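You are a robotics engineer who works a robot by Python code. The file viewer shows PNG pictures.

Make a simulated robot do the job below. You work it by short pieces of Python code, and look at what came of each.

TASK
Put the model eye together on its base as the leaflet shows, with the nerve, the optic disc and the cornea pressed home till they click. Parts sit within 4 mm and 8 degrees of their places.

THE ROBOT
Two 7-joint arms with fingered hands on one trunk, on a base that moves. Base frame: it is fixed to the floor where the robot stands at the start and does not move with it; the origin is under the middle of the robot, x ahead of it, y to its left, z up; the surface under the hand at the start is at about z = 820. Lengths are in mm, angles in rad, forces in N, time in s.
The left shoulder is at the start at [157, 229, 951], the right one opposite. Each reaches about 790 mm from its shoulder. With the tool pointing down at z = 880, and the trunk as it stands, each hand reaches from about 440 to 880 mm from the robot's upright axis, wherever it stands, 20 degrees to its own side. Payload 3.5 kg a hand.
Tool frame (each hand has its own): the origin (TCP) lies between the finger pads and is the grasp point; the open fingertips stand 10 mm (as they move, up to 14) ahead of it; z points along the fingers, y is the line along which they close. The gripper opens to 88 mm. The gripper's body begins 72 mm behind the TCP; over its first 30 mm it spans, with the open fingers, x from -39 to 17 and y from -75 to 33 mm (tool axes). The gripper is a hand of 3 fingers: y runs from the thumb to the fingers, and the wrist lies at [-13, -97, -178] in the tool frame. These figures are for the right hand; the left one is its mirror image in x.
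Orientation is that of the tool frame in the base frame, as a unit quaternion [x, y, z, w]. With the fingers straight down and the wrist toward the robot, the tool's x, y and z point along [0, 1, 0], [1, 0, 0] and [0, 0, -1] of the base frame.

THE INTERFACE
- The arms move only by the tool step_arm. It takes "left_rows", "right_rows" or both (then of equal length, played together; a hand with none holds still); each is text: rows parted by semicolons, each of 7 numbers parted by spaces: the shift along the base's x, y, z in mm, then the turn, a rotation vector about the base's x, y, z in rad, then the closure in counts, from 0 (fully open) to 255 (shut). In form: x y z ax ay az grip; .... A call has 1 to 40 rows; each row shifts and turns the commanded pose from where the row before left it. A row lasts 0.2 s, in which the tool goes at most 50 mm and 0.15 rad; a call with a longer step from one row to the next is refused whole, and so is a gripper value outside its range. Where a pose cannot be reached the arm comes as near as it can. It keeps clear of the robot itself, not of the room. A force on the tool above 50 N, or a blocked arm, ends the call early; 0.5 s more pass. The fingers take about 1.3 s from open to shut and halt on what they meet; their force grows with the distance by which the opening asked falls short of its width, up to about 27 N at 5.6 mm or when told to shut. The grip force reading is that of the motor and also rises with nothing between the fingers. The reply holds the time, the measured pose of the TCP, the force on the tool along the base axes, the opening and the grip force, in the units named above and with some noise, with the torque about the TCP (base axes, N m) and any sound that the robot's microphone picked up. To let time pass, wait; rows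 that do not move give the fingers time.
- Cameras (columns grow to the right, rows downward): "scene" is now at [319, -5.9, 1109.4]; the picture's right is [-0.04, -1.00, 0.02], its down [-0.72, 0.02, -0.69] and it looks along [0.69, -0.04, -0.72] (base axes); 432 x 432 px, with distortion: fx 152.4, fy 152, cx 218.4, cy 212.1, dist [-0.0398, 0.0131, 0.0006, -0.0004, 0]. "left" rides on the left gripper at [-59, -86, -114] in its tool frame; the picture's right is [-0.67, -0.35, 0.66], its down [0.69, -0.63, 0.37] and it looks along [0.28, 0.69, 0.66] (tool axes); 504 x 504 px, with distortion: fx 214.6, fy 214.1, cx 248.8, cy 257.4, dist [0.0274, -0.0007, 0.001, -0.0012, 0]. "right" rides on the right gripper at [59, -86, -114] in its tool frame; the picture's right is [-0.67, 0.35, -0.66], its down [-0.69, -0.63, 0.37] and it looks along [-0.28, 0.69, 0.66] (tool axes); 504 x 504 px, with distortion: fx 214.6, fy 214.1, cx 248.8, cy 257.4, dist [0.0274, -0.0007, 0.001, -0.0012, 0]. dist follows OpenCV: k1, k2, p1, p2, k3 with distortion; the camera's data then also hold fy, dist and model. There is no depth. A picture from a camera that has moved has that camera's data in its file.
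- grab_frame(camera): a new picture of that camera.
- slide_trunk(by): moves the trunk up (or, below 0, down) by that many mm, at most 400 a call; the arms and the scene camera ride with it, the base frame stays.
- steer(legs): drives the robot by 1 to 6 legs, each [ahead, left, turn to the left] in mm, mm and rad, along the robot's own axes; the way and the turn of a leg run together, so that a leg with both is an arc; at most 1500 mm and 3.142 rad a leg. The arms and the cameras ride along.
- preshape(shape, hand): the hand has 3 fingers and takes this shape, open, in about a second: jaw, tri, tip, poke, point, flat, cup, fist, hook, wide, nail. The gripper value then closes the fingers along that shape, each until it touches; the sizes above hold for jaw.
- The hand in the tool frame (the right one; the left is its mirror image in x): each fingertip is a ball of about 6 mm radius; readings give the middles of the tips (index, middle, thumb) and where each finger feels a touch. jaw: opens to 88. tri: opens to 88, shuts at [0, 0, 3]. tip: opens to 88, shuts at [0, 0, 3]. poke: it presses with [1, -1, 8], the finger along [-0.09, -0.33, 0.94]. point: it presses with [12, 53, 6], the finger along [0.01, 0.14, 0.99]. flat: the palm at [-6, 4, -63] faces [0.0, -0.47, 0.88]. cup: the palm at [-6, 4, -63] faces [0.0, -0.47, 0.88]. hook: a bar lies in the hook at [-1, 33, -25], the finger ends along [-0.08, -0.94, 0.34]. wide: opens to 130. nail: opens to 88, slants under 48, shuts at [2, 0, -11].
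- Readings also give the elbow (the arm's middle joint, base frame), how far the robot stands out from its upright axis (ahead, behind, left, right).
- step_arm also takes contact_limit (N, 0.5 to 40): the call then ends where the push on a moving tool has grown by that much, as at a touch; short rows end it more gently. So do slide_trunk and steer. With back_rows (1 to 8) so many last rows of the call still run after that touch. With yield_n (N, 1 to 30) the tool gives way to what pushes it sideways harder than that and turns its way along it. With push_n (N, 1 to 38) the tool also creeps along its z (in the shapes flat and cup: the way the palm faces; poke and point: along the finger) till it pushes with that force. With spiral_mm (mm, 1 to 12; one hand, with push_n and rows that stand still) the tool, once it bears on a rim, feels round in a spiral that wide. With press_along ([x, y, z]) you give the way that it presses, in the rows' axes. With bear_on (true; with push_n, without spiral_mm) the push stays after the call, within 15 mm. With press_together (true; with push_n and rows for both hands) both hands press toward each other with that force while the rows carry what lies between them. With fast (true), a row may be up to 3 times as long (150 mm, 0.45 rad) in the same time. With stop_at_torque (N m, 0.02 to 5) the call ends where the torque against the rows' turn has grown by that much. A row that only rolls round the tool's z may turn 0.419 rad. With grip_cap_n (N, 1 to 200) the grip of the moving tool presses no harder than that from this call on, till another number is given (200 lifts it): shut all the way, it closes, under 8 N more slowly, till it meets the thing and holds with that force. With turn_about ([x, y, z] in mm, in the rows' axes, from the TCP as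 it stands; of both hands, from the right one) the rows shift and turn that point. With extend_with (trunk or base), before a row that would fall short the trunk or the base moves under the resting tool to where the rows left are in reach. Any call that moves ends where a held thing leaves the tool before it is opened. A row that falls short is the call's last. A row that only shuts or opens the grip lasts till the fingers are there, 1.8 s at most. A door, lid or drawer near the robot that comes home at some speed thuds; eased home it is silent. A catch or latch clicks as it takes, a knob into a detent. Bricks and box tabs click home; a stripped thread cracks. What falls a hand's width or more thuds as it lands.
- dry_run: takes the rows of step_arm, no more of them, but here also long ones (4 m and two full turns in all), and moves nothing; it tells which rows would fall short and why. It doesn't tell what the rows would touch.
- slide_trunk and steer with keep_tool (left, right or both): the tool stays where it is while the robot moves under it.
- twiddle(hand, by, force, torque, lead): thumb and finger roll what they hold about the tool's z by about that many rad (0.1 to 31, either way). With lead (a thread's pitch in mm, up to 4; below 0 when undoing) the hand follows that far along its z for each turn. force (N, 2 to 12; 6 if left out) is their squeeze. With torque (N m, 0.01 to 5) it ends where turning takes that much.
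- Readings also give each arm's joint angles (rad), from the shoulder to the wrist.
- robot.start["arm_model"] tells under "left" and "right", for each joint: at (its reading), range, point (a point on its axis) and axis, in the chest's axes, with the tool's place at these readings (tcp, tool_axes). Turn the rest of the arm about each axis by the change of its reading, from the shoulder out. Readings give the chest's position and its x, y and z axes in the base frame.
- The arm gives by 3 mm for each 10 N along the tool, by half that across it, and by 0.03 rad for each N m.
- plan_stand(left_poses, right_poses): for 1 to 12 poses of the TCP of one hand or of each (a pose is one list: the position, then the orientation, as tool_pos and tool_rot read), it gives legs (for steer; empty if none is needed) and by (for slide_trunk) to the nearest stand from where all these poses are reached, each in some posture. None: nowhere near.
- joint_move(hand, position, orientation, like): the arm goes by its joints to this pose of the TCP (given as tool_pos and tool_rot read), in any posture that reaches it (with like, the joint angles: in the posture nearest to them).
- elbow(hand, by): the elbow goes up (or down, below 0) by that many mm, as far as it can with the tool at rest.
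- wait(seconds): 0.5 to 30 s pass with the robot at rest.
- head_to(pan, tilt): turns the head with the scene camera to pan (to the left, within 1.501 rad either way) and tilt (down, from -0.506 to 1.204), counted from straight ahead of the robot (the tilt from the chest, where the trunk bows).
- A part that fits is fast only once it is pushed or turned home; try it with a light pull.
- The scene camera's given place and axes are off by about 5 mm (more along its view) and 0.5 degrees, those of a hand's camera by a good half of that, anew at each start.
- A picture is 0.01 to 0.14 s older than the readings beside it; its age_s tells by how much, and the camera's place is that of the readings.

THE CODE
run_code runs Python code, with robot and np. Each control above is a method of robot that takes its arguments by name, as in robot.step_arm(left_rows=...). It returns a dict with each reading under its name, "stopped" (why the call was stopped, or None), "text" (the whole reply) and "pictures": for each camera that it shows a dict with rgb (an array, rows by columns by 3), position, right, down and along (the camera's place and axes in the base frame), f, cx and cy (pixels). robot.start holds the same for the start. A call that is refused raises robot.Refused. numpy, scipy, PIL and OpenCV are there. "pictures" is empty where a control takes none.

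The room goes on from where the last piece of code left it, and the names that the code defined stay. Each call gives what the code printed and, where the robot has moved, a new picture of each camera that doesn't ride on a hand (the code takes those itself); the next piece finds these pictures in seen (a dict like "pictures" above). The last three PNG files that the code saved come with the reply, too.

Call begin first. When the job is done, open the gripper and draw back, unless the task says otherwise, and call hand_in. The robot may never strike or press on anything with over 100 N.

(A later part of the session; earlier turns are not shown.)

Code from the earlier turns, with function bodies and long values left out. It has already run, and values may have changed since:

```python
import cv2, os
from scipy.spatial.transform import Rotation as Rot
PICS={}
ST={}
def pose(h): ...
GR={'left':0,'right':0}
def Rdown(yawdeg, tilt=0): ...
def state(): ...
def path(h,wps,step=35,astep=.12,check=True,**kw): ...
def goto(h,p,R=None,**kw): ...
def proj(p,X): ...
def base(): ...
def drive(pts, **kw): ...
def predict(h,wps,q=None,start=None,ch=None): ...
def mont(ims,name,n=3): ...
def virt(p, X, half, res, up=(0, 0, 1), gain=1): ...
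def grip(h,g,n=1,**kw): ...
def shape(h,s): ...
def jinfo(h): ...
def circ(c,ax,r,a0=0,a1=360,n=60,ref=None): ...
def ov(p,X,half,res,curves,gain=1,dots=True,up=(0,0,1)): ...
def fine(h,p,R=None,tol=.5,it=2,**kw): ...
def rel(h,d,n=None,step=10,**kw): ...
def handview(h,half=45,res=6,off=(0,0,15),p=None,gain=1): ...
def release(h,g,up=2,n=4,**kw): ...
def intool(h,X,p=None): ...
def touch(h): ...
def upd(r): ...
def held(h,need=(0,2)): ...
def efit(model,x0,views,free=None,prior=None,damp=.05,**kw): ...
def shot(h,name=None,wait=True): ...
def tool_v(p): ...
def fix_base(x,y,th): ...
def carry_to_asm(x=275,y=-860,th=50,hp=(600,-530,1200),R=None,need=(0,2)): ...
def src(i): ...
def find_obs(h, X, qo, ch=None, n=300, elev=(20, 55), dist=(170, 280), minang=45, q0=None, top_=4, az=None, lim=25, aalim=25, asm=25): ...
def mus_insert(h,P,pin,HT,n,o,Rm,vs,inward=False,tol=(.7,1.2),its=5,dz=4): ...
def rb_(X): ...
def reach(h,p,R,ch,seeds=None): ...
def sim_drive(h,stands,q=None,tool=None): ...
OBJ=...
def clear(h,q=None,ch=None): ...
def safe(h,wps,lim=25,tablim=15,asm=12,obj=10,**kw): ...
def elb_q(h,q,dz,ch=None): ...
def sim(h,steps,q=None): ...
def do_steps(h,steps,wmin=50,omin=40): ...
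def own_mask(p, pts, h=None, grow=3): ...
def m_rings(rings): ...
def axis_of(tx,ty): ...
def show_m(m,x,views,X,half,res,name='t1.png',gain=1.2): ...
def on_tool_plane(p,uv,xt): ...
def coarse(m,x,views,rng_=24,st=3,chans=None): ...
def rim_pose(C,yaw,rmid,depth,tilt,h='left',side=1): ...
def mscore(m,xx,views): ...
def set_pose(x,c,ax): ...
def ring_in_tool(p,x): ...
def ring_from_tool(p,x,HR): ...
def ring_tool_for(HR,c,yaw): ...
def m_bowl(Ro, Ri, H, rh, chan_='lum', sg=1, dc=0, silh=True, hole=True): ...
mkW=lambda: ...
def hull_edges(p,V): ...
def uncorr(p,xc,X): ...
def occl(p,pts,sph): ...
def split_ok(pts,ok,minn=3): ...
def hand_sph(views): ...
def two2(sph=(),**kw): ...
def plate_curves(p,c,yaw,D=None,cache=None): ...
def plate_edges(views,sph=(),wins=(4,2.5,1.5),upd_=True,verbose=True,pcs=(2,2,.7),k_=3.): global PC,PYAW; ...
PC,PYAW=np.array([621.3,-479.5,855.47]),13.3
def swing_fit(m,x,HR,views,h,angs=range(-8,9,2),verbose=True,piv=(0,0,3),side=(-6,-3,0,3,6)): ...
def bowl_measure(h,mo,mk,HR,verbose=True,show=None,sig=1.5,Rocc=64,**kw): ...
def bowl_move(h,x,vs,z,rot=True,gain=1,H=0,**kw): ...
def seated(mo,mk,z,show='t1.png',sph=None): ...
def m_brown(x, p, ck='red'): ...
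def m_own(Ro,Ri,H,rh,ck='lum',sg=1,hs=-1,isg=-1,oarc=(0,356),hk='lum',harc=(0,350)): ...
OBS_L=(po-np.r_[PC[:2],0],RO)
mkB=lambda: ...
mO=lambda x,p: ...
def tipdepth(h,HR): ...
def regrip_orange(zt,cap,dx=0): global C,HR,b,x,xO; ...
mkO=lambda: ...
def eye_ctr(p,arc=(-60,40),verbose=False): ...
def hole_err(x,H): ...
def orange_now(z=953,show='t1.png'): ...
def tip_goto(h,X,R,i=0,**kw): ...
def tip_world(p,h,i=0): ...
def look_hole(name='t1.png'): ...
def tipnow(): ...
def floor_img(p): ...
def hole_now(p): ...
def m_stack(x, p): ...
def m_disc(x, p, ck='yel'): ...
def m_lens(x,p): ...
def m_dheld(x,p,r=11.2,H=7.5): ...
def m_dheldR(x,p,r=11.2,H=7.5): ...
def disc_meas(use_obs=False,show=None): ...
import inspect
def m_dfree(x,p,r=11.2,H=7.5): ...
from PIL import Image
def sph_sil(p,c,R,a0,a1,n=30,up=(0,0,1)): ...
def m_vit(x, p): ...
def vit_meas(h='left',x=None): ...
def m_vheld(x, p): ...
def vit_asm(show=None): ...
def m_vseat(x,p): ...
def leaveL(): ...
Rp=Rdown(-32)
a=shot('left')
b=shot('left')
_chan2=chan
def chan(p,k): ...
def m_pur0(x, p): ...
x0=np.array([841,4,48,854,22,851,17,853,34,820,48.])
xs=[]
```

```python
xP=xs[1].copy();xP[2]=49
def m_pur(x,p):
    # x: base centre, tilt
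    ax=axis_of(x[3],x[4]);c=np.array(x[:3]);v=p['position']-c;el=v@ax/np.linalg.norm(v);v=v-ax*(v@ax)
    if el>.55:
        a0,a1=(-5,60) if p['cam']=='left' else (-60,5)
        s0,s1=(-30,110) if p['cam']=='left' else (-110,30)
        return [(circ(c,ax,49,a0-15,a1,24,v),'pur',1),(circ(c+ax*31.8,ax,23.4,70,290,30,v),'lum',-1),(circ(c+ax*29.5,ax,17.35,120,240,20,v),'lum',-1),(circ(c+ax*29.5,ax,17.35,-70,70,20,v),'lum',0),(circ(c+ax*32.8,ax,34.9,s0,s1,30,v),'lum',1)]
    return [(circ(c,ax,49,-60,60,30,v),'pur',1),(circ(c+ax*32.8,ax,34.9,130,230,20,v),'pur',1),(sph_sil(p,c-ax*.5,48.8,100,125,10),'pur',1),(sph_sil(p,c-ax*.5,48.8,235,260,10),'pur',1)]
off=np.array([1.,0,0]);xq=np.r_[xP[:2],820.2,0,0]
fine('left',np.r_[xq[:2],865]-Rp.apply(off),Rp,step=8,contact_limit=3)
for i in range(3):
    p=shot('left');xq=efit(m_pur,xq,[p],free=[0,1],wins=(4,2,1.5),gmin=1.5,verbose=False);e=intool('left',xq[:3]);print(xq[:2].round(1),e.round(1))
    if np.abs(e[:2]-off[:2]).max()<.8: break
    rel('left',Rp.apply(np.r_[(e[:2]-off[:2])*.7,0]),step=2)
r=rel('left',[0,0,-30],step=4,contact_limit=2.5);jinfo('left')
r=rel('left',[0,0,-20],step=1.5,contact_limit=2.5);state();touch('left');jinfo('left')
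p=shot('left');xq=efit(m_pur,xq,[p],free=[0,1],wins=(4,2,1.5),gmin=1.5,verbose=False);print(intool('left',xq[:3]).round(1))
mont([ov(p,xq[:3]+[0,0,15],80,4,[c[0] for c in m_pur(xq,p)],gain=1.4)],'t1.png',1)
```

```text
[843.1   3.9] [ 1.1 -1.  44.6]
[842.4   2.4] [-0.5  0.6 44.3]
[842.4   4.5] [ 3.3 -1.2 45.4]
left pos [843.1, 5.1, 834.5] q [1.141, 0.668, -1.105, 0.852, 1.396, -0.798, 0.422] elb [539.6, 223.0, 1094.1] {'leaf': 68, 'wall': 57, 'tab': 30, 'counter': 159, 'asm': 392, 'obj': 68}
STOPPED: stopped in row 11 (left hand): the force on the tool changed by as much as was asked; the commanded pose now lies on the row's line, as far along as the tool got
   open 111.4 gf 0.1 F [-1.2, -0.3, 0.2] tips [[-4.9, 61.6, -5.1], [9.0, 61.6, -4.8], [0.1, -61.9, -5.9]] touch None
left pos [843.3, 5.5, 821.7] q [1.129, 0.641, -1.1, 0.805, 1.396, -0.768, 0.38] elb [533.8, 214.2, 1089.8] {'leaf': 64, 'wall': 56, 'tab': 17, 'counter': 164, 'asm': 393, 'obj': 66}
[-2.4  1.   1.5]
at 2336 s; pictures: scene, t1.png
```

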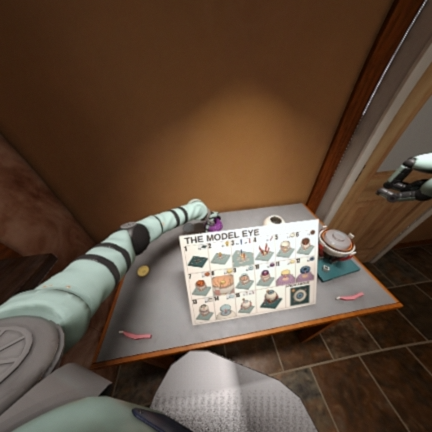

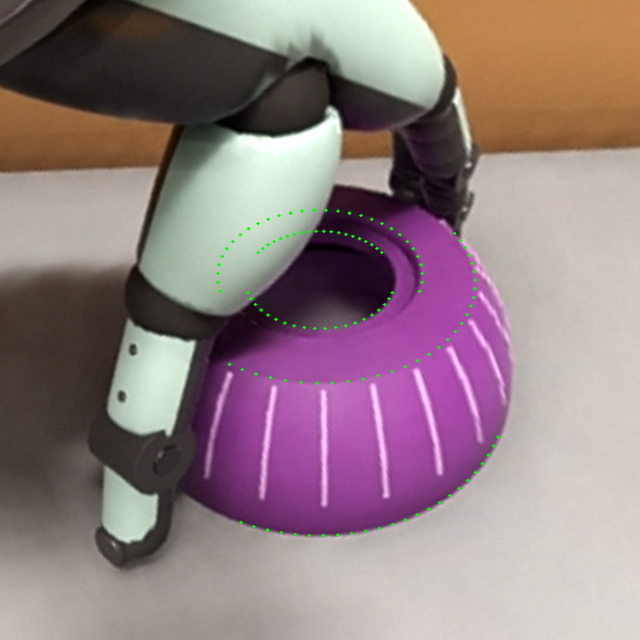

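```python
r=rel('left',np.r_[Rp.apply([-3,1,0])[:2],6],step=2)
for i in range(3):
    p=shot('left');xq=efit(m_pur,xq,[p],free=[0,1],wins=(4,2,1.5),gmin=1.5,verbose=False);e=intool('left',xq[:3]);print(xq[:2].round(1),e.round(1))
    if np.abs(e[:2]-off[:2]).max()<1.2: break
    rel('left',Rp.apply(np.r_[(e[:2]-off[:2])*.5,0]),step=1)
grip('left',48,n=2);state();touch('left')
grip('left',255,n=4,grip_cap_n=5);state();touch('left');print(pose('left')[0])
p=shot('left');xq=efit(m_pur,xq,[p],free=[0,1],wins=(4,2,1.5),gmin=1.5,verbose=False);HR=ring_in_tool(p,xq);print(HR,tipdepth('left',HR))
mont([ov(p,xq[:3]+[0,0,15],80,4,[c[0] for c in m_pur(xq,p)],gain=1.4)],'t1.png',1)
```

```text
[842.7   3. ] [2.6 1.2 7.7]
[843.3   3.1] [ 1.7 -0.8  8.1]
   open 106.8 gf 0.1 F [0.5, 0.7, 0.4] tips [[-4.8, 57.9, -3.8], [8.7, 58.4, -2.0], [0.4, -58.4, -4.2]] touch None
   open 90.7 gf 5.2 F [0.2, -0.7, 2.7] tips [[-5.7, 50.8, 1.8], [8.5, 50.7, 1.8], [0.0, -54.0, -1.1]] touch [[-5.5, 42.7, -8.6], [7.3, 47.1, 4.5], [-0.3, -47.9, -2.0]]
[843.4   1.9 829.6]
(array([ 0.428, -2.528,  9.408]), array([-0.003, -0.004, -1.   ])) [-7.4, -7.4, -10.7]
at 2343 s; pictures: scene, t1.png
```

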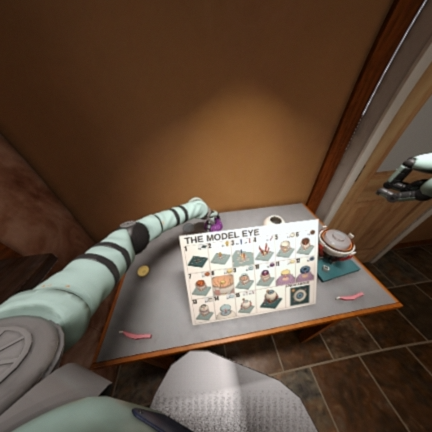

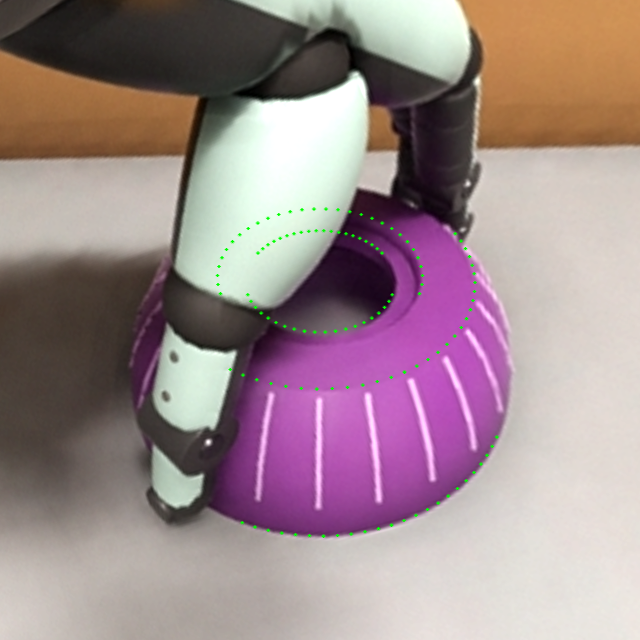

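```python
rel('left',[0,0,10],step=2.5);touch('left');ims=[]
for i in range(3):
    p=shot('left');x0=ring_from_tool(tool_v(p),np.zeros(5),HR);x=efit(m_pur,x0,[p],wins=(5,3,2,1.5),gmin=1.5,verbose=False);HR=ring_in_tool(p,x);print(HR[0].round(1),x[3:].round(1),tipdepth('left',HR),end=' ');touch('left')
    ims.append(ov(p,x[:3]+[0,0,15],75,4,[c[0] for c in m_pur(x,p)],gain=1.4))
    if i<2: upd(robot.wait(seconds=8))
mont(ims,'t1.png',3)
```

```text
open 91.7 gf 5.2 F [0.8, 0.3, -1.4] tips [[-5.7, 50.8, 1.8], [9.2, 50.1, 2.6], [-0.6, -52.7, 0.1]] touch [[-5.1, 40.6, -8.1], [8.4, 46.2, 4.1], [-0.6, -49.4, 0.3]]
Traceback (most recent call last):
  File "code299", line 3, in <module>
    p=shot('left');x0=ring_from_tool(tool_v(p),np.zeros(5),HR);x=efit(m_pur,x0,[p],wins=(5,3,2,1.5),gmin=1.5,verbose=False);HR=ring_in_tool(p,x);print(HR[0].round(1),x[3:].round(1),tipdepth('left',HR),end=' ');touch('left')
                                                                 ~~~~^^^^^^^^^^^^^^^^^^^^^^^^^^^^^^^^^^^^^^^^^^^^^^^^^^^^^^
  File "code102", line 6, in efit
    return _efit(model,x0,views,free=free,prior=pr,**kw)
  File "code35", line 45, in efit
    so=least_squares(res,x[free],loss='cauchy',f_scale=.4);x[free]=so.x
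  File "code35", line 42, in res
    for (pts,k,sg),(q,n,ok) in zip(model(xx,p),mm): out.append(((proj(p,pts)-q)*n).sum(1)[ok])
                                                                 ~~~~~~~~~~~^~
ValueError: operands could not be broadcast together with shapes (30,2) (24,2)
at 2344 s; pictures: scene
```

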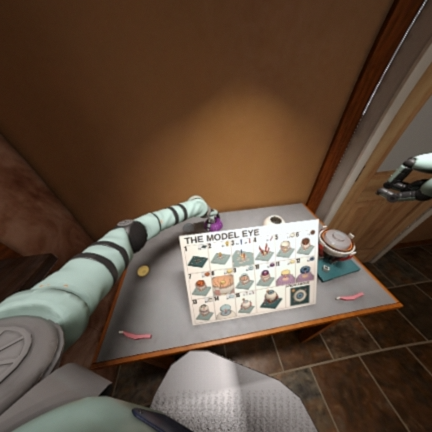

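```python
def m_purH(x,p):
    ax=axis_of(x[3],x[4]);c=np.array(x[:3]);v=p['position']-c;v=v-ax*(v@ax)
    return [(circ(c,ax,49,-20,62,24,v),'pur',1),(circ(c+ax*31.8,ax,23.4,70,170,20,v),'lum',-1),(circ(c+ax*29.5,ax,17.35,110,170,12,v),'lum',-1),(circ(c+ax*29.5,ax,17.35,-30,70,16,v),'lum',0),(circ(c+ax*32.8,ax,34.9,-25,100,30,v),'lum',1),(sph_sil(p,c-ax*.5,48.8,75,105,10),'pur',1),(sph_sil(p,c-ax*.5,48.8,255,280,8),'pur',1)]
def m_purS(x,p):
    ax=axis_of(x[3],x[4]);c=np.array(x[:3]);v=p['position']-c;v=v-ax*(v@ax)
    return [(circ(c,ax,49,-60,60,30,v),'pur',1),(circ(c+ax*32.8,ax,34.9,130,230,20,v),'pur',1),(sph_sil(p,c-ax*.5,48.8,100,125,10),'pur',1),(sph_sil(p,c-ax*.5,48.8,235,260,10),'pur',1)]
ims=[]
for i in range(3):
    p=shot('left');x0=ring_from_tool(tool_v(p),np.zeros(5),HR);x=efit(m_purH,x0,[p],wins=(5,3,2,1.5),gmin=1.5,verbose=False,prior=lambda x:(x-x0)*[.2,.2,.3,.2,.2]);HR=ring_in_tool(p,x);print(HR[0].round(1),x[3:].round(1),tipdepth('left',HR),end=' ');touch('left')
    ims.append(ov(p,x[:3]+[0,0,15],75,4,[c[0] for c in m_purH(x,p)],gain=1.4))
    if i<2: upd(robot.wait(seconds=8))
mont(ims,'t1.png',3)
```

```text
[ 2.8 -2.6 12.1] [3.7 1.2] [-11.6, -11.5, -9.9]    open 89.9 gf 4.9 F [0.4, 0.6, -0.3] tips [[-3.6, 49.8, 2.3], [8.5, 50.2, 3.1], [0.2, -54.7, 0.0]] touch [[-4.9, 41.7, -6.4], [7.6, 46.3, 3.9], [-0.2, -48.1, -4.1]]
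[ 1.7 -2.6 13.2] [5.1 2.5] [-13.2, -13.2, -10.4]    open 90.2 gf 4.8 F [-0.3, 0.2, -0.5] tips [[-4.9, 49.3, 1.9], [8.5, 50.2, 3.1], [-0.8, -52.1, 0.2]] touch [[-5.4, 41.7, -3.6], [7.4, 45.1, 3.9], [-0.8, -48.9, -0.4]]
[ 1.6 -2.3 13.3] [5.4 3. ] [-13.1, -13.2, -10.4]    open 90.4 gf 4.8 F [0.1, 0.3, -1.2] tips [[-4.9, 49.3, 1.9], [8.5, 50.2, 3.1], [-0.8, -52.1, 0.2]] touch [[-4.7, 43.0, -3.9], [7.4, 45.1, 4.6], [-1.7, -48.9, -0.1]]
at 2362 s; pictures: scene, t1.png
```

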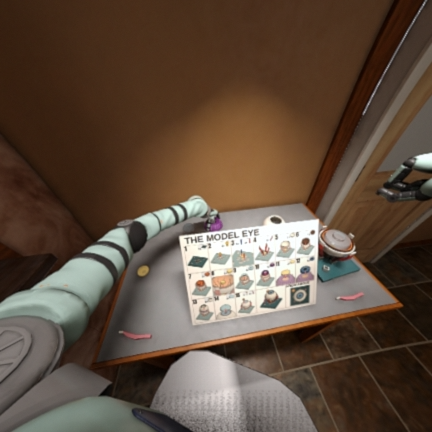

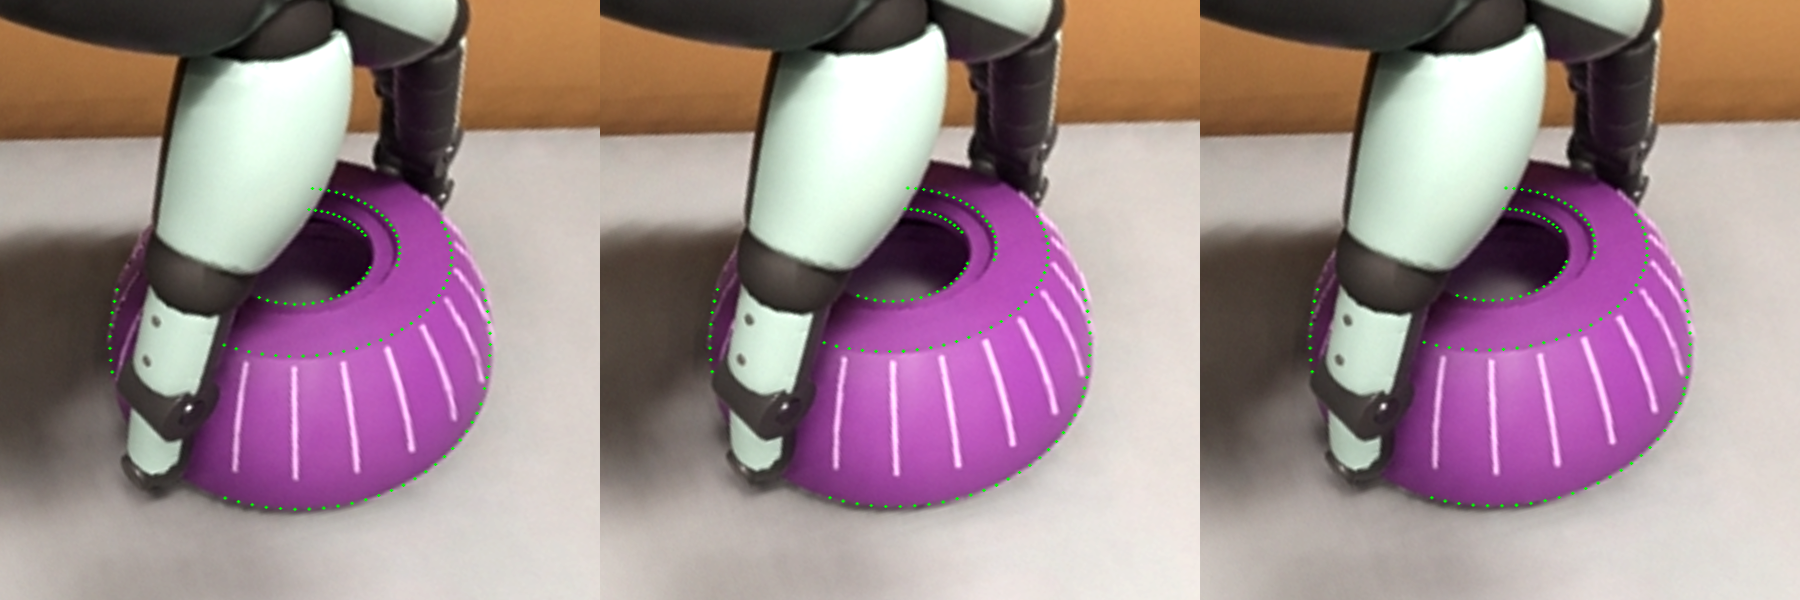

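```python
def pur_track(n=3,dt=5,h='left'):
    global HR,x
    ims=[]
    for i in range(n):
        p=shot(h);x0=ring_from_tool(tool_v(p),np.zeros(5),HR);x=efit(m_purH,x0,[p],wins=(5,3,2,1.5),gmin=1.5,verbose=False,prior=lambda x:(x-x0)*[.2,.2,.3,.2,.2]);HR=ring_in_tool(p,x)
        print(HR[0].round(1),x[3:].round(1),'low edge',round(x[2]-49*np.hypot(*axis_of(*x[3:5])[:2]),1),tipdepth(h,HR),end=' ');touch(h)
        ims.append(ov(p,x[:3]+[0,0,15],75,4,[c[0] for c in m_purH(x,p)],gain=1.4))
        if i<n-1: upd(robot.wait(seconds=dt))
    mont(ims,'t1.png',len(ims))
rel('left',[0,0,6],step=2);pur_track(4,5)
```

```text
[-1.  -0.9 12.5] [5.3 5. ] low edge 825.3 [-12.4, -12.0, -11.2]    open 91.8 gf 4.8 F [-0.2, -0.6, -0.4] tips [[-3.4, 50.4, 1.0], [8.8, 51.5, 3.0], [-1.7, -52.1, -0.3]] touch [[-4.6, 44.0, -5.6], [8.4, 45.8, 3.6], [-0.7, -47.7, 0.7]]
[-0.6 -1.2 13.1] [5.9 4.2] low edge 824.7 [-12.0, -13.1, -10.3]    open 91.5 gf 4.7 F [0.0, 0.0, -0.9] tips [[-5.3, 49.6, 2.7], [9.2, 49.8, 3.3], [0.2, -51.9, 0.6]] touch [[-4.4, 42.8, -4.1], [7.6, 45.6, 4.0], [-0.7, -48.1, 0.1]]
[-0.6 -1.3 13.1] [6.2 4.1] low edge 824.5 [-12.4, -13.5, -10.0]    open 91.5 gf 5.4 F [-1.1, 1.3, -0.9] tips [[-5.3, 49.6, 2.7], [9.2, 49.8, 3.3], [0.2, -51.9, 0.6]] touch [[-5.5, 43.1, -4.0], [8.0, 45.6, 3.6], [-0.3, -47.3, 0.8]]
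[-0.5 -1.1 13. ] [5.5 4.2] low edge 825.1 [-11.7, -12.7, -10.4]    open 91.5 gf 4.8 F [0.9, -1.2, -1.1] tips [[-5.3, 49.6, 2.7], [9.2, 49.8, 3.3], [0.2, -51.9, 0.6]] touch [[-4.7, 43.0, -4.2], [7.9, 46.6, 4.3], [0.0, -48.4, 1.3]]
at 2380 s; pictures: scene
```

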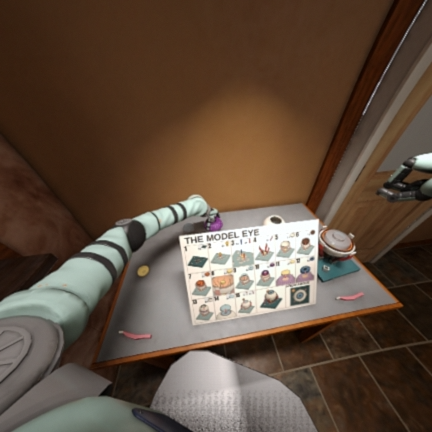

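```python
p0=pose('left')[0];rel('left',[0,0,6],step=3)
for k in range(2):
    path('left',[(p0+[-40,0,8],Rp),(p0+[-40,0,35],Rp),(p0+[-10,-30,8],Rp),(p0+[0,0,6],Rp)],step=22)
    pur_track(1)
upd(robot.wait(seconds=15));pur_track(1)
```

```text
[-0.5 -2.4 13.6] [5.4 4.6] low edge 829.3 [-12.2, -13.3, -11.1]    open 91.5 gf 5.4 F [0.5, -0.7, -1.0] tips [[-5.3, 49.6, 2.7], [9.2, 49.8, 3.3], [0.2, -51.9, 0.6]] touch [[-4.8, 44.4, -3.4], [8.0, 46.2, 4.5], [0.2, -48.1, 1.8]]
[-1.9 -1.3 13.3] [8.  9.5] low edge 826.3 [-11.7, -13.9, -10.9]    open 82.8 gf 5.2 F [0.4, 0.1, 0.0] tips [[-4.0, 49.5, 2.5], [9.6, 51.0, 3.3], [0.1, -51.8, 0.9]] touch [[-4.9, 44.4, -3.4], [7.2, 46.8, 4.0], [-1.5, -47.0, -1.8]]
[-1.3  1.3 17.7] [ 9.4 12.7] low edge 821.0 [-13.6, -18.2, -13.1]    open 73.4 gf 4.9 F [0.7, -0.1, 1.9] tips [[-5.2, 40.2, 3.4], [9.2, 40.8, 2.7], [-0.8, -44.1, 3.1]] touch [[-5.5, 37.6, 5.6], [7.4, 36.5, 5.7], [-0.7, -40.0, 6.0]]
at 2402 s; pictures: scene, t1.png
```

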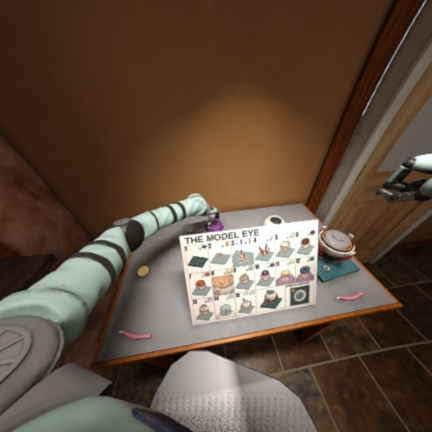

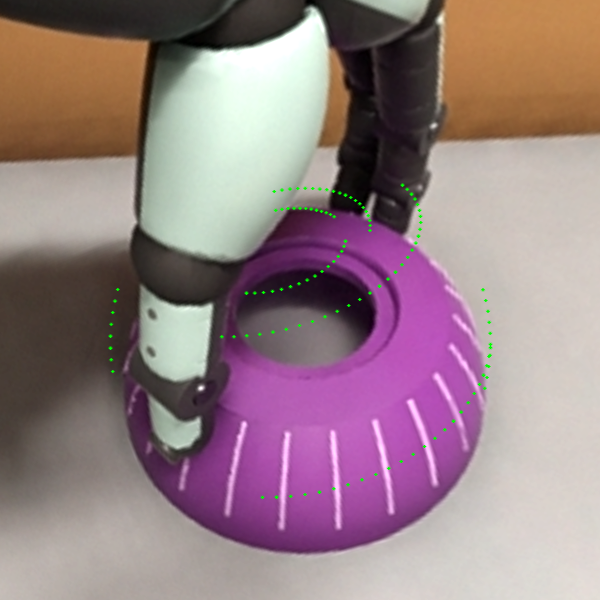

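```python
GR['left']=110;release('left',35,up=3,n=6);touch('left');print(pose('left')[0])
goto('left',np.r_[pose('left')[0][:2],868],Rp,step=5,contact_limit=3)
def pur_find(x0=None,h='left',rng=12):
    global xq
    p=shot(h);x=np.r_[(xq if x0 is None else x0)[:2],820.2,0,0]
    if rng: x=coarse(m_purH,x,[p],rng_=rng,st=1.5)
    xq=efit(m_purH,x,[p],free=[0,1],wins=(4,2,1.5),gmin=1.5,verbose=False);e=intool(h,xq[:3]);print('purple',xq[:2].round(1),'in tool',e.round(1));return p,e
p,e=pur_find()
mont([ov(p,xq[:3]+[0,0,15],80,4,[c[0] for c in m_purH(xq,p)],gain=1.4)],'t1.png',1)
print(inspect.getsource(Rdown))
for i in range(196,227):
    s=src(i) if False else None
```

```text
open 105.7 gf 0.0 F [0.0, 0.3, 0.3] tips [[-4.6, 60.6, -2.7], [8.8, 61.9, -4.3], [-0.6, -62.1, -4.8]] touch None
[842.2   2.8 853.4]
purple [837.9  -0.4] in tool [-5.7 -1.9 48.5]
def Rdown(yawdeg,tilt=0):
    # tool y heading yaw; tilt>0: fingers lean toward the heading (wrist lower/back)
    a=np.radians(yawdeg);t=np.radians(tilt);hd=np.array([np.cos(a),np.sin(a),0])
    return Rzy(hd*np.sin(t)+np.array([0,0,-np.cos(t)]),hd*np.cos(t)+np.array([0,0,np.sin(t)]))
at 2421 s; pictures: scene, t1.png
```

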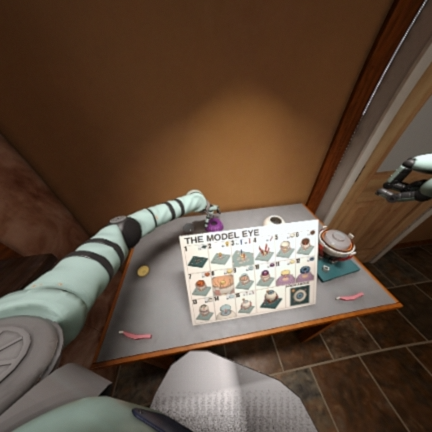

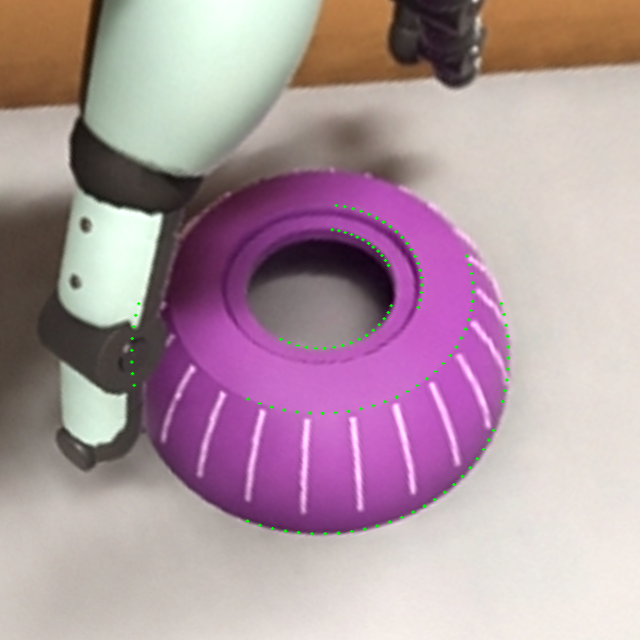

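```python
def pur_grab(cap,tilt=1.6,off=(1.,-1.5),h='left',yaw=-32,lift=8):
    global HR,Rp
    Rp=Rdown(yaw,tilt);off=np.r_[off,0]
    grip(h,35,n=2);goto(h,np.r_[xq[:2],845]-Rp.apply(off),Rp,step=6,contact_limit=3,check=False)
    for i in range(3):
        p,e=pur_find(h=h,rng=0)
        d=np.r_[xq[:2],0]-Rp.apply(off)-pose(h)[0];d[2]=0
        if np.abs(d).max()<1.3: break
        rel(h,d*.6,step=1.5)
    rel(h,[0,0,829-pose(h)[0][2]],step=3,contact_limit=3);grip(h,50,n=2)
    rel(h,[0,0,-8],step=1,contact_limit=2);state();touch(h);print(pose(h)[0]);rel(h,[0,0,1.5],step=1.5)
    grip(h,255,n=4,grip_cap_n=cap);state();touch(h);print(pose(h)[0])
    p,e=pur_find(h=h,rng=0);HR=ring_in_tool(p,xq);print(HR[0].round(1),tipdepth(h,HR))
    rel(h,[0,0,lift],step=2);pur_track(2,4,h)
pur_grab(12,lift=14)
```

```text
purple [837.8  -1.8] in tool [-0.1 -1.6 25. ]
STOPPED: stopped in row 8 (left hand): the force on the tool changed by as much as was asked; the commanded pose now lies on the row's line, as far along as the tool got
   open 105.4 gf 0.2 F [-0.5, 0.1, -0.4] tips [[-4.4, 57.3, -2.9], [9.6, 58.0, -0.8], [-0.4, -58.6, -2.8]] touch [None, None, [-0.5, -58.4, 2.2]]
[838.6  -3.4 824.9]
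   open 89.8 gf 4.6 F [1.3, -1.2, 5.1] tips [[-5.2, 51.1, 2.1], [9.7, 49.5, 3.3], [-0.1, -53.9, 0.2]] touch [[-5.0, 42.1, -9.1], [8.5, 46.9, 4.5], [-0.1, -47.8, -7.9]]
[839.2  -4.2 827.9]
purple [839.    0.5] in tool [ 3.8 -2.9  7.6]
[ 3.8 -2.9  7.6] [-7.5, -6.2, -5.5]
[ 1.7 -2.  11.3] [3.5 2.5] low edge 823.6 [-11.3, -11.3, -7.0]    open 83.0 gf 11.9 F [0.1, -0.8, -1.1] tips [[-5.3, 48.5, 2.1], [8.0, 49.9, 3.1], [-0.1, -51.0, 1.6]] touch [[-5.4, 44.6, -4.1], [9.7, 46.1, 4.1], [-0.2, -47.2, -2.2]]
[ 1.7 -2.5 11.9] [4.3 2.2] low edge 822.3 [-13.4, -11.8, -6.8]    open 82.7 gf 12.3 F [-0.4, 0.3, 0.0] tips [[-4.6, 49.5, 1.5], [8.9, 49.1, 4.0], [-0.1, -51.0, 1.6]] touch [[-5.0, 43.5, -4.2], [9.3, 45.2, 3.7], [0.3, -47.2, -3.9]]
at 2440 s; pictures: scene, t1.png
```

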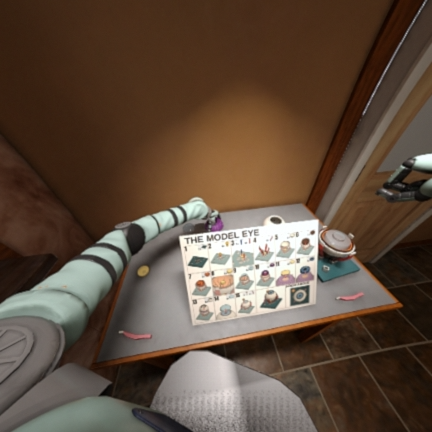

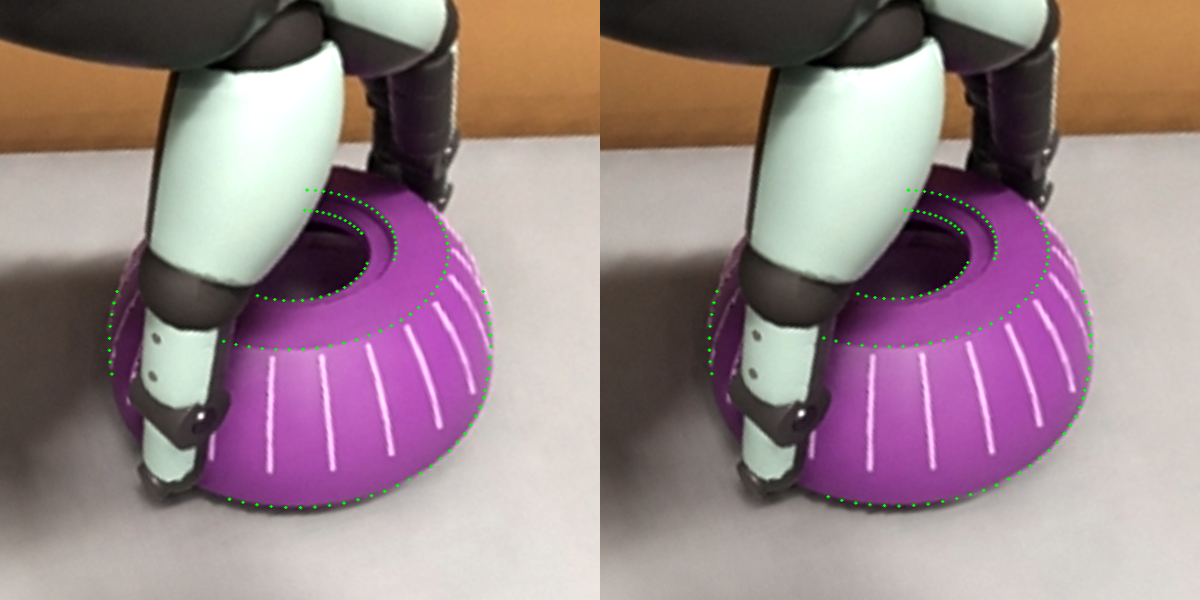

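```python
rel('left',[0,0,5],step=2.5);p0=pose('left')[0]
for k in range(4):
    path('left',[(p0+[-40,0,2],Rp),(p0+[-40,0,25],Rp),(p0+[-10,-30,2],Rp),(p0,Rp)],step=22)
    pur_track(1)
    if HR[0][2]>15 or ST['left_opening']<77: break
```

```text
[ 1.4 -3.4 12. ] [3.8 0.7] low edge 828.1 [-13.3, -12.6, -7.3]    open 81.7 gf 12.7 F [1.3, 0.0, -0.9] tips [[-5.2, 48.7, 2.8], [9.2, 49.1, 4.1], [0.6, -51.8, 0.4]] touch [[-5.5, 42.7, -2.9], [9.8, 44.5, 4.4], [-0.3, -47.7, -3.1]]
[ 1.3 -4.  13.3] [ 4.3 -0. ] low edge 827.8 [-14.6, -14.1, -8.7]    open 81.7 gf 12.1 F [0.2, -0.5, -0.6] tips [[-4.8, 49.3, 3.0], [9.2, 49.1, 4.1], [0.6, -51.8, 0.4]] touch [[-4.8, 43.0, -2.9], [9.2, 45.2, 5.3], [0.5, -48.3, -3.2]]
[ 1.4 -2.2 13.5] [4.3 1.4] low edge 824.6 [-14.8, -13.8, -9.1]    open 81.7 gf 11.9 F [0.5, 1.2, -1.1] tips [[-4.3, 49.4, 2.3], [9.2, 49.1, 4.1], [0.0, -52.0, 0.5]] touch [[-4.7, 44.3, -1.6], [9.1, 45.5, 4.4], [-0.1, -47.5, -2.2]]
[ 3.3 -3.7 11.8] [4.1 0.1] low edge 828.4 [-12.5, -13.0, -7.4]    open 81.7 gf 12.4 F [1.2, -0.6, -0.8] tips [[-5.0, 48.7, 3.6], [9.1, 48.5, 3.6], [0.9, -51.5, 0.0]] touch [[-3.9, 42.9, -2.0], [9.2, 43.5, 5.1], [0.0, -48.0, -3.5]]
at 2452 s; pictures: scene, t1.png
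```

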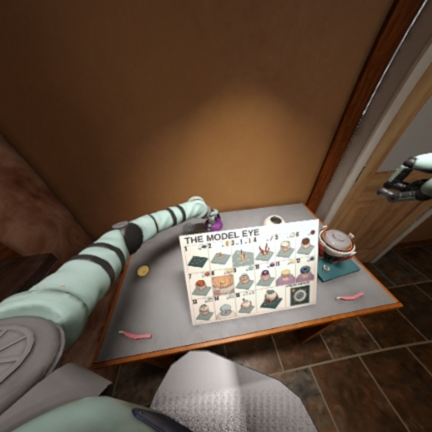

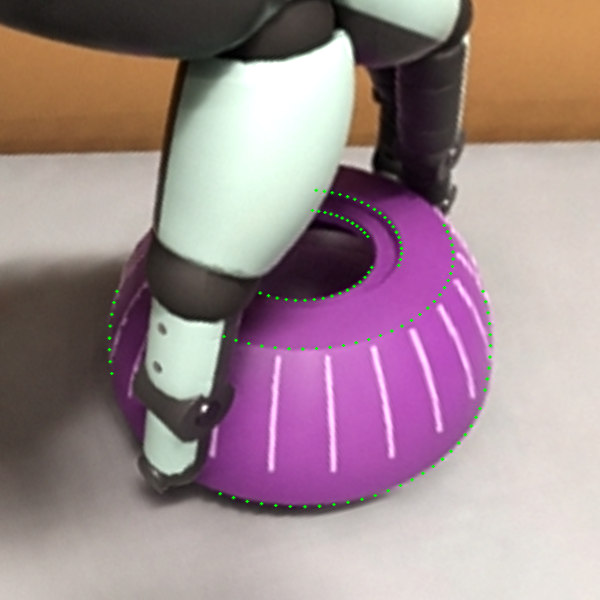

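```python
def creep_ref(h,X,half=22):
    p=shot(h);u,v=proj(p,np.array([X]))[0].round().astype(int);g=cv2.resize(p['rgb'][v-half-12:v+half+12,u-half-12:u+half+12].mean(2).astype(np.float32),None,fx=5,fy=5,interpolation=cv2.INTER_CUBIC)
    return dict(h=h,u=u,v=v,half=half,T=g[60:-60,60:-60].copy(),mm=np.linalg.norm(p['position']-X)/214.)
def creep(C):
    p=shot(C['h']);u,v,half=C['u'],C['v'],C['half'];g=cv2.resize(p['rgb'][v-half-12:v+half+12,u-half-12:u+half+12].mean(2).astype(np.float32),None,fx=5,fy=5,interpolation=cv2.INTER_CUBIC)
    hp=lambda a:a-cv2.GaussianBlur(a,(0,0),15)
    r=cv2.matchTemplate(hp(g),hp(C['T']),cv2.TM_CCOEFF_NORMED);_,sc,_,(a_,b_)=cv2.minMaxLoc(r);d=np.array([a_-60,b_-60])/5*C['mm'];print('creep mm',d.round(2),'score',round(sc,2),'open',ST[C['h']+'_opening']);return d,sc
p=shot('left');v=p['position']-x[:3];v[2]=0;v/=np.linalg.norm(v);v=Rot.from_euler('z',25,degrees=True).apply(v)
CR=creep_ref('left',x[:3]+v*42+[0,0,24],half=16)
for k in range(5):
    path('left',[(p0+[-40,0,2],Rp),(p0+[-40,0,25],Rp),(p0+[-10,-30,2],Rp),(p0,Rp)],step=22);upd(robot.wait(seconds=8))
    d,sc=creep(CR)
    if np.linalg.norm(d)>2.5 or sc<.5: break
pur_track(1)
```

```text
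creep mm [-0.23 -0.94] score 0.93 open 81.9
creep mm [-0.12 -0.12] score 0.95 open 81.6
creep mm [ 0.7  -0.59] score 0.91 open 81.6
creep mm [ 0.12 -0.59] score 0.96 open 81.8
creep mm [-0.12 -0.47] score 0.95 open 81.8
[ 2.4 -2.1 14. ] [4.1 1. ] low edge 825.6 [-15.0, -14.1, -9.3]    open 81.8 gf 11.7 F [0.1, 0.6, -1.1] tips [[-5.0, 48.3, 2.6], [9.6, 49.0, 4.3], [-0.7, -51.3, 0.6]] touch [[-4.5, 44.1, -2.0], [9.3, 45.0, 4.4], [0.4, -47.3, -1.6]]
at 2507 s; pictures: scene, t1.png
```

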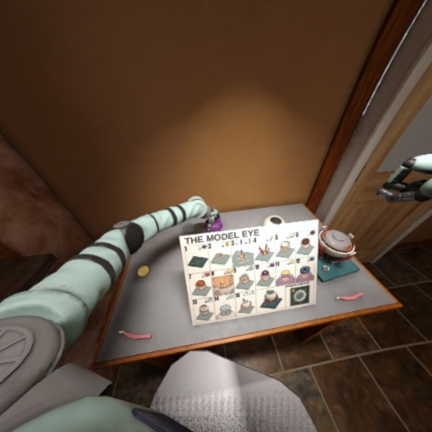

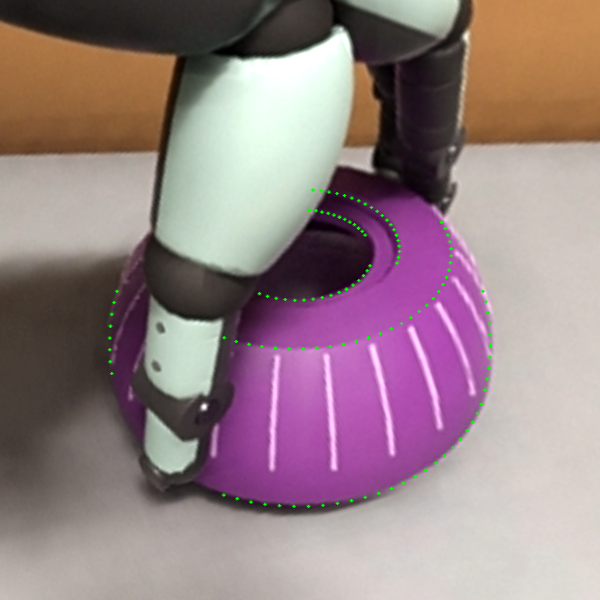

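```python
OBJ.pop('purple');OSK=set()
safe('left',[([835,5,900],Rp),([800,30,1020],Rp),([720,80,1160],Rp)],step=15,tablim=5);creep(CR);held('left',(0,1,2));jinfo('left')
carry_to_asm(x=290,y=-875,th=38,hp=(720,-490,1120),R=Rp,need=(1,2));creep(CR)
print(base(),pose('left')[0])
for yw in (-32,-20,58,40):
    w,q=predict('left',[(np.r_[PC[:2],1060],Rdown(yw)),(np.r_[PC[:2],956],Rdown(yw))]);print(yw,w,q.round(2))
```

```text
creep mm [-0.35  0.  ] score 0.97 open 81.4
   open 81.4 gf 11.9 F [0.3, 0.4, 0.1] tips [[-5.0, 48.3, 2.6], [9.7, 48.0, 3.9], [1.1, -50.9, 0.6]] touch [[-4.2, 44.1, -0.5], [9.0, 45.0, 5.3], [1.3, -46.9, 1.2]]
left pos [720.5, 80.3, 1162.5] q [1.433, 1.401, -0.916, 1.808, 1.885, -1.482, 0.988] elb [488.4, 379.2, 1261.3] {'leaf': 142, 'wall': 170, 'tab': 325, 'counter': 144, 'asm': 507, 'obj': 298}
base [114.5, -632.4, -0.321] stopped None out [601.0, 263.0, 548.0, 567.0]
   open 81.5 gf 12.6 F [0.0, 0.7, -1.0] tips [[-5.0, 48.3, 2.6], [9.1, 48.1, 4.4], [1.1, -50.6, 0.3]] touch [[-3.9, 43.1, 0.0], [8.9, 44.1, 4.6], [1.0, -46.7, -0.1]]
base [298.2, -874.7, 0.668] stopped None out [606.0, 258.0, 402.0, 568.0]
   open 86.3 gf 11.8 F [0.1, 0.8, -0.8] tips [[-4.7, 44.8, 3.8], [9.1, 47.1, 3.8], [0.2, -51.0, 1.7]] touch [[-4.2, 42.2, 2.2], [9.3, 43.5, 3.8], [-0.4, -46.8, -1.0]]
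left pos [722.4, -494.1, 1121.2] q [1.536, 0.716, -0.918, 1.304, 2.135, -1.478, 0.082] elb [364.6, -399.0, 1212.4] {'leaf': 152, 'wall': 213, 'tab': 318, 'counter': 767, 'asm': 145, 'obj': 280}
creep mm [2.11 1.17] score 0.71 open 86.3
(array([ 298.2, -874.7]), 0.668) [ 722.4 -494.1 1121.3]
-32 {'leaf': 52, 'wall': 241, 'tab': 149, 'counter': 708, 'asm': -12, 'obj': 186, 'err': 0.0} [ 1.09  0.92 -0.92  1.71  1.85 -1.22 -0.01]
-20 {'leaf': 64, 'wall': 242, 'tab': 149, 'counter': 705, 'asm': -12, 'obj': 177, 'err': 0.0} [ 1.11  0.96 -0.99  1.8   1.66 -1.13  0.3 ]
58 {'leaf': 100, 'wall': 225, 'tab': 149, 'counter': 742, 'asm': -12, 'obj': 156, 'err': 0.0} [ 1.58  0.83 -1.55  1.93  1.44 -1.75  2.44]
40 {'leaf': 110, 'wall': 226, 'tab': 149, 'counter': 728, 'asm': -12, 'obj': 152, 'err': 0.0} [ 1.45  0.91 -1.42  1.98  1.28 -1.56  2.02]
at 2537 s; pictures: scene
```

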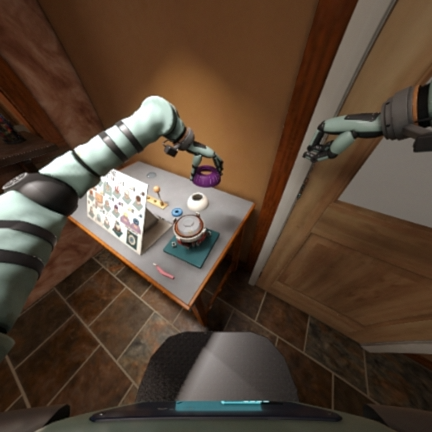

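```python
R2=Rdown(-10,1.6)
r=safe('left',[([800,-515,1010],Rdown(-20,1.6)),([825,-520,940],R2),([825,-520,850],R2)],step=25,astep=.06,tablim=5,asm=5);touch('left');jinfo('left')
r=rel('left',[0,0,-22],step=2,contact_limit=2.5);state();touch('left');print(pose('left')[0])
Image.fromarray(handview('left',80,4)).save('t1.png')
```

```text
open 86.2 gf 12.0 F [-0.5, -0.2, -0.9] tips [[-5.5, 45.9, 2.7], [9.1, 47.1, 3.8], [0.4, -50.6, 0.8]] touch [[-3.8, 43.1, 3.8], [9.0, 44.1, 4.3], [0.0, -46.1, -1.3]]
left pos [824.2, -517.7, 848.1] q [1.304, 0.161, -1.066, 0.618, 1.531, -0.843, -0.031] elb [442.9, -514.2, 1090.8] {'leaf': 100, 'wall': 131, 'tab': 46, 'counter': 865, 'asm': 16, 'obj': 107}
STOPPED: stopped in row 7 (left hand): the force on the tool changed by as much as was asked; the commanded pose now lies on the row's line, as far along as the tool got
   open 86.2 gf 11.6 F [0.0, 0.5, 1.3] tips [[-5.5, 45.9, 2.7], [9.5, 47.5, 3.7], [0.4, -50.6, 0.8]] touch [[-4.5, 42.3, 3.2], [9.2, 44.1, 3.0], [0.1, -46.1, -1.9]]
[ 823.4 -518.1  838.8]
at 2544 s; pictures: scene, t1.png
```

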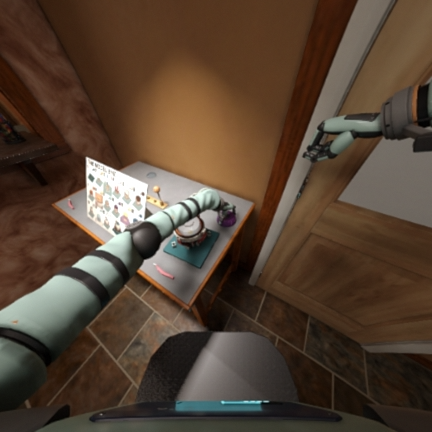

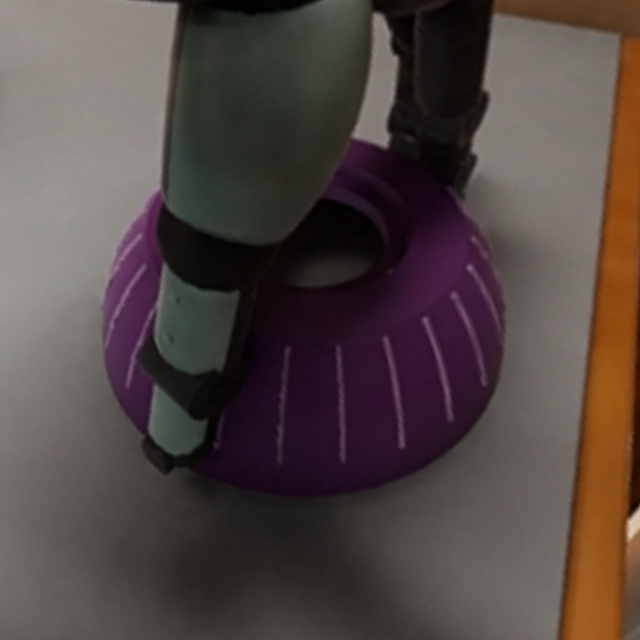

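```python
GR['left']=85;release('left',35,up=0,n=6);state();touch('left')
rel('left',[0,0,35],step=5,contact_limit=3)
xq=np.r_[824,-518,820.2,0,0];p,e=pur_find();i1=ov(p,xq[:3]+[0,0,15],80,4,[c[0] for c in m_purH(xq,p)],gain=1.6)
safe('left',[([824,-518,1050],R2),([520,-520,1160],Rdown(10,10))],asm=5)
shape('left','fist');drive([('t',50)]);fix_base(285,-865,50)
po,RO=OBS_L[0]+np.r_[PC[:2],0],OBS_L[1];safe('left',[(po+[-30,-30,110],RO),(po,RO)]);jinfo('left')
shape('right','wide');grip('right',35,n=3)
for yw in (58,70,90):
    w,q=predict('right',[([780,-560,1100],Rdown(70,5)),(np.r_[xq[:2],950],Rdown(yw)),(np.r_[xq[:2],826],Rdown(yw))]);print(yw,w,q.round(2))
Image.fromarray(i1).save('t1.png')
```

```text
open 112.0 gf 0.1 F [0.4, -0.1, 0.1] tips [[-5.4, 62.1, -5.2], [8.3, 61.8, -4.5], [0.4, -62.5, -5.5]] touch None
purple [ 823.1 -512.5] in tool [ 7.4 -1.4 53.9]
base [294.2, -874.3, 0.878] stopped None out [459.0, 257.0, 544.0, 568.0]
base [287.7, -866.3, 0.874] stopped None out [458.0, 257.0, 542.0, 569.0]
left pos [475.6, -398.6, 1005.0] q [0.984, 1.419, -1.253, 2.073, 1.052, 0.215, 0.11] elb [20.5, -388.7, 1182.1] {'leaf': 71, 'wall': 474, 'tab': 170, 'counter': 695, 'asm': 83, 'obj': 277}
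58 {'leaf': 230, 'wall': 76, 'tab': 19, 'counter': 958, 'asm': 31, 'obj': 78, 'err': 0.0} [ 0.86  0.62 -0.76  1.3   0.93 -1.17  0.91]
70 {'leaf': 231, 'wall': 76, 'tab': 19, 'counter': 953, 'asm': 52, 'obj': 72, 'err': 0.0} [ 0.84  0.61 -0.68  1.25  1.06 -1.1   0.55]
90 {'leaf': 219, 'wall': 63, 'tab': 19, 'counter': 946, 'asm': 88, 'obj': 68, 'err': 0.0} [ 0.86  0.57 -0.58  1.11  1.37 -1.12 -0.05]
at 2568 s; pictures: scene, t1.png
```

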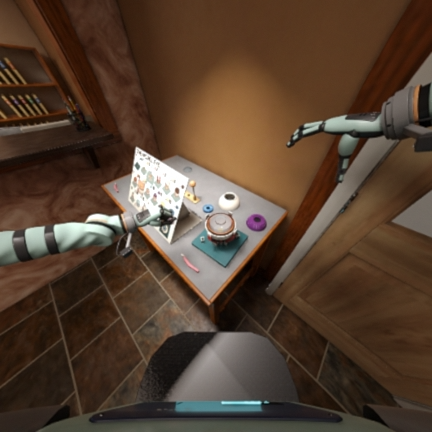

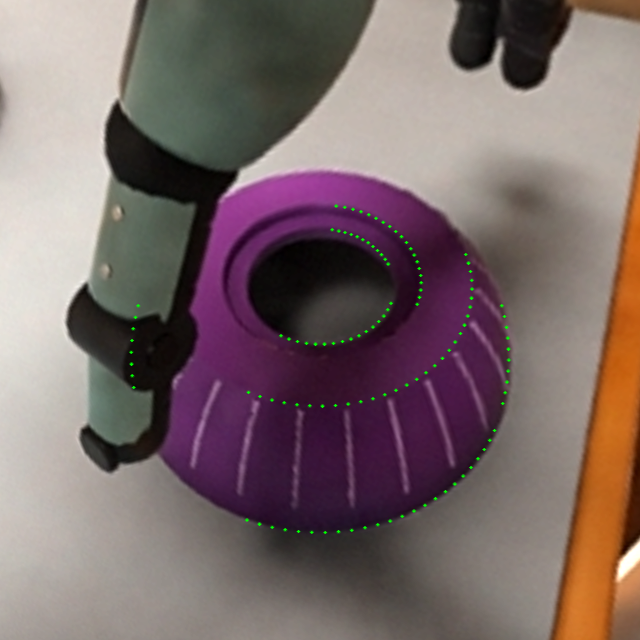

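```python
def m_purH(x,p):
    ax=axis_of(x[3],x[4]);c=np.array(x[:3]);v=p['position']-c;v=v-ax*(v@ax)
    A=(lambda a,b:(a,b)) if p['cam']=='left' else (lambda a,b:(-b,-a))
    return [(circ(c,ax,49,*A(-20,62),24,v),'pur',1),(circ(c+ax*31.8,ax,23.4,*A(70,170),20,v),'lum',-1),(circ(c+ax*29.5,ax,17.35,*A(110,170),12,v),'lum',-1),(circ(c+ax*29.5,ax,17.35,*A(-30,70),16,v),'lum',0),(circ(c+ax*32.8,ax,34.9,*A(-25,100),30,v),'lum',1),(sph_sil(p,c-ax*.5,48.8,*A(75,105),10),'pur',1),(sph_sil(p,c-ax*.5,48.8,*A(255,280),8),'pur',1)]
Rp=Rdown(58,1.6)
safe('right',[([780,-560,1100],Rdown(70,5)),(np.r_[xq[:2],950],Rp),(np.r_[xq[:2],875],Rp)]);jinfo('right')
p,e=pur_find(h='right')
pur_grab(12,off=(-1.5,-1.5),h='right',yaw=58,lift=14)
```

```text
right pos [823.0, -512.4, 875.3] q [0.885, 0.686, -0.716, 1.449, 0.991, -1.293, 0.986] elb [752.7, -894.2, 1041.2] {'leaf': 245, 'wall': 109, 'tab': 73, 'counter': 967, 'asm': 34, 'obj': 78}
purple [ 823.6 -512.1] in tool [-0.5 -1.5 55.4]
purple [ 823.5 -511.5] in tool [-1.8 -1.3 24.3]
STOPPED: stopped in row 8 (right hand): the force on the tool changed by as much as was asked; the commanded pose now lies on the row's line, as far along as the tool got
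   open 105.3 gf 0.1 F [-0.5, -0.7, 1.6] tips [[5.4, 58.2, -2.6], [-8.2, 59.1, -1.4], [-0.3, -57.6, -2.8]] touch [None, None, [0.4, -59.0, 2.3]]
[ 822.8 -510.6  822.5]
   open 94.1 gf 12.5 F [-1.0, -1.4, 5.5] tips [[4.8, 49.1, 1.5], [-8.5, 51.9, 2.1], [0.2, -57.9, -2.4]] touch [[6.1, 40.3, -9.2], [-7.2, 54.2, 8.8], [0.3, -52.4, -1.8]]
[ 822.6 -510.   826.4]
purple [ 824.  -514.5] in tool [-3.1 -3.6  8. ]
[-3.1 -3.6  8. ] [-7.9, -6.3, -7.3]
[-2.3 -1.1  7.6] [ 1.1 -0.8] low edge 829.8 [-6.4, -5.9, -6.9]    open 92.4 gf 12.2 F [-0.7, 0.3, -0.7] tips [[4.7, 49.1, 2.2], [-10.4, 50.4, 3.2], [0.2, -54.0, -0.7]] touch [[4.4, 44.5, 0.6], [-8.9, 45.9, 3.7], [0.7, -50.3, 0.2]]
[-2.2 -1.5  7.7] [ 1.3 -0.7] low edge 829.6 [-6.8, -5.9, -6.8]    open 89.0 gf 12.1 F [0.3, 0.0, -0.8] tips [[5.1, 47.8, 2.1], [-9.3, 49.3, 3.4], [0.2, -54.0, -0.7]] touch [[5.2, 43.4, 0.3], [-8.5, 45.6, 4.1], [1.1, -50.8, 0.3]]
at 2590 s; pictures: scene, t1.png
```

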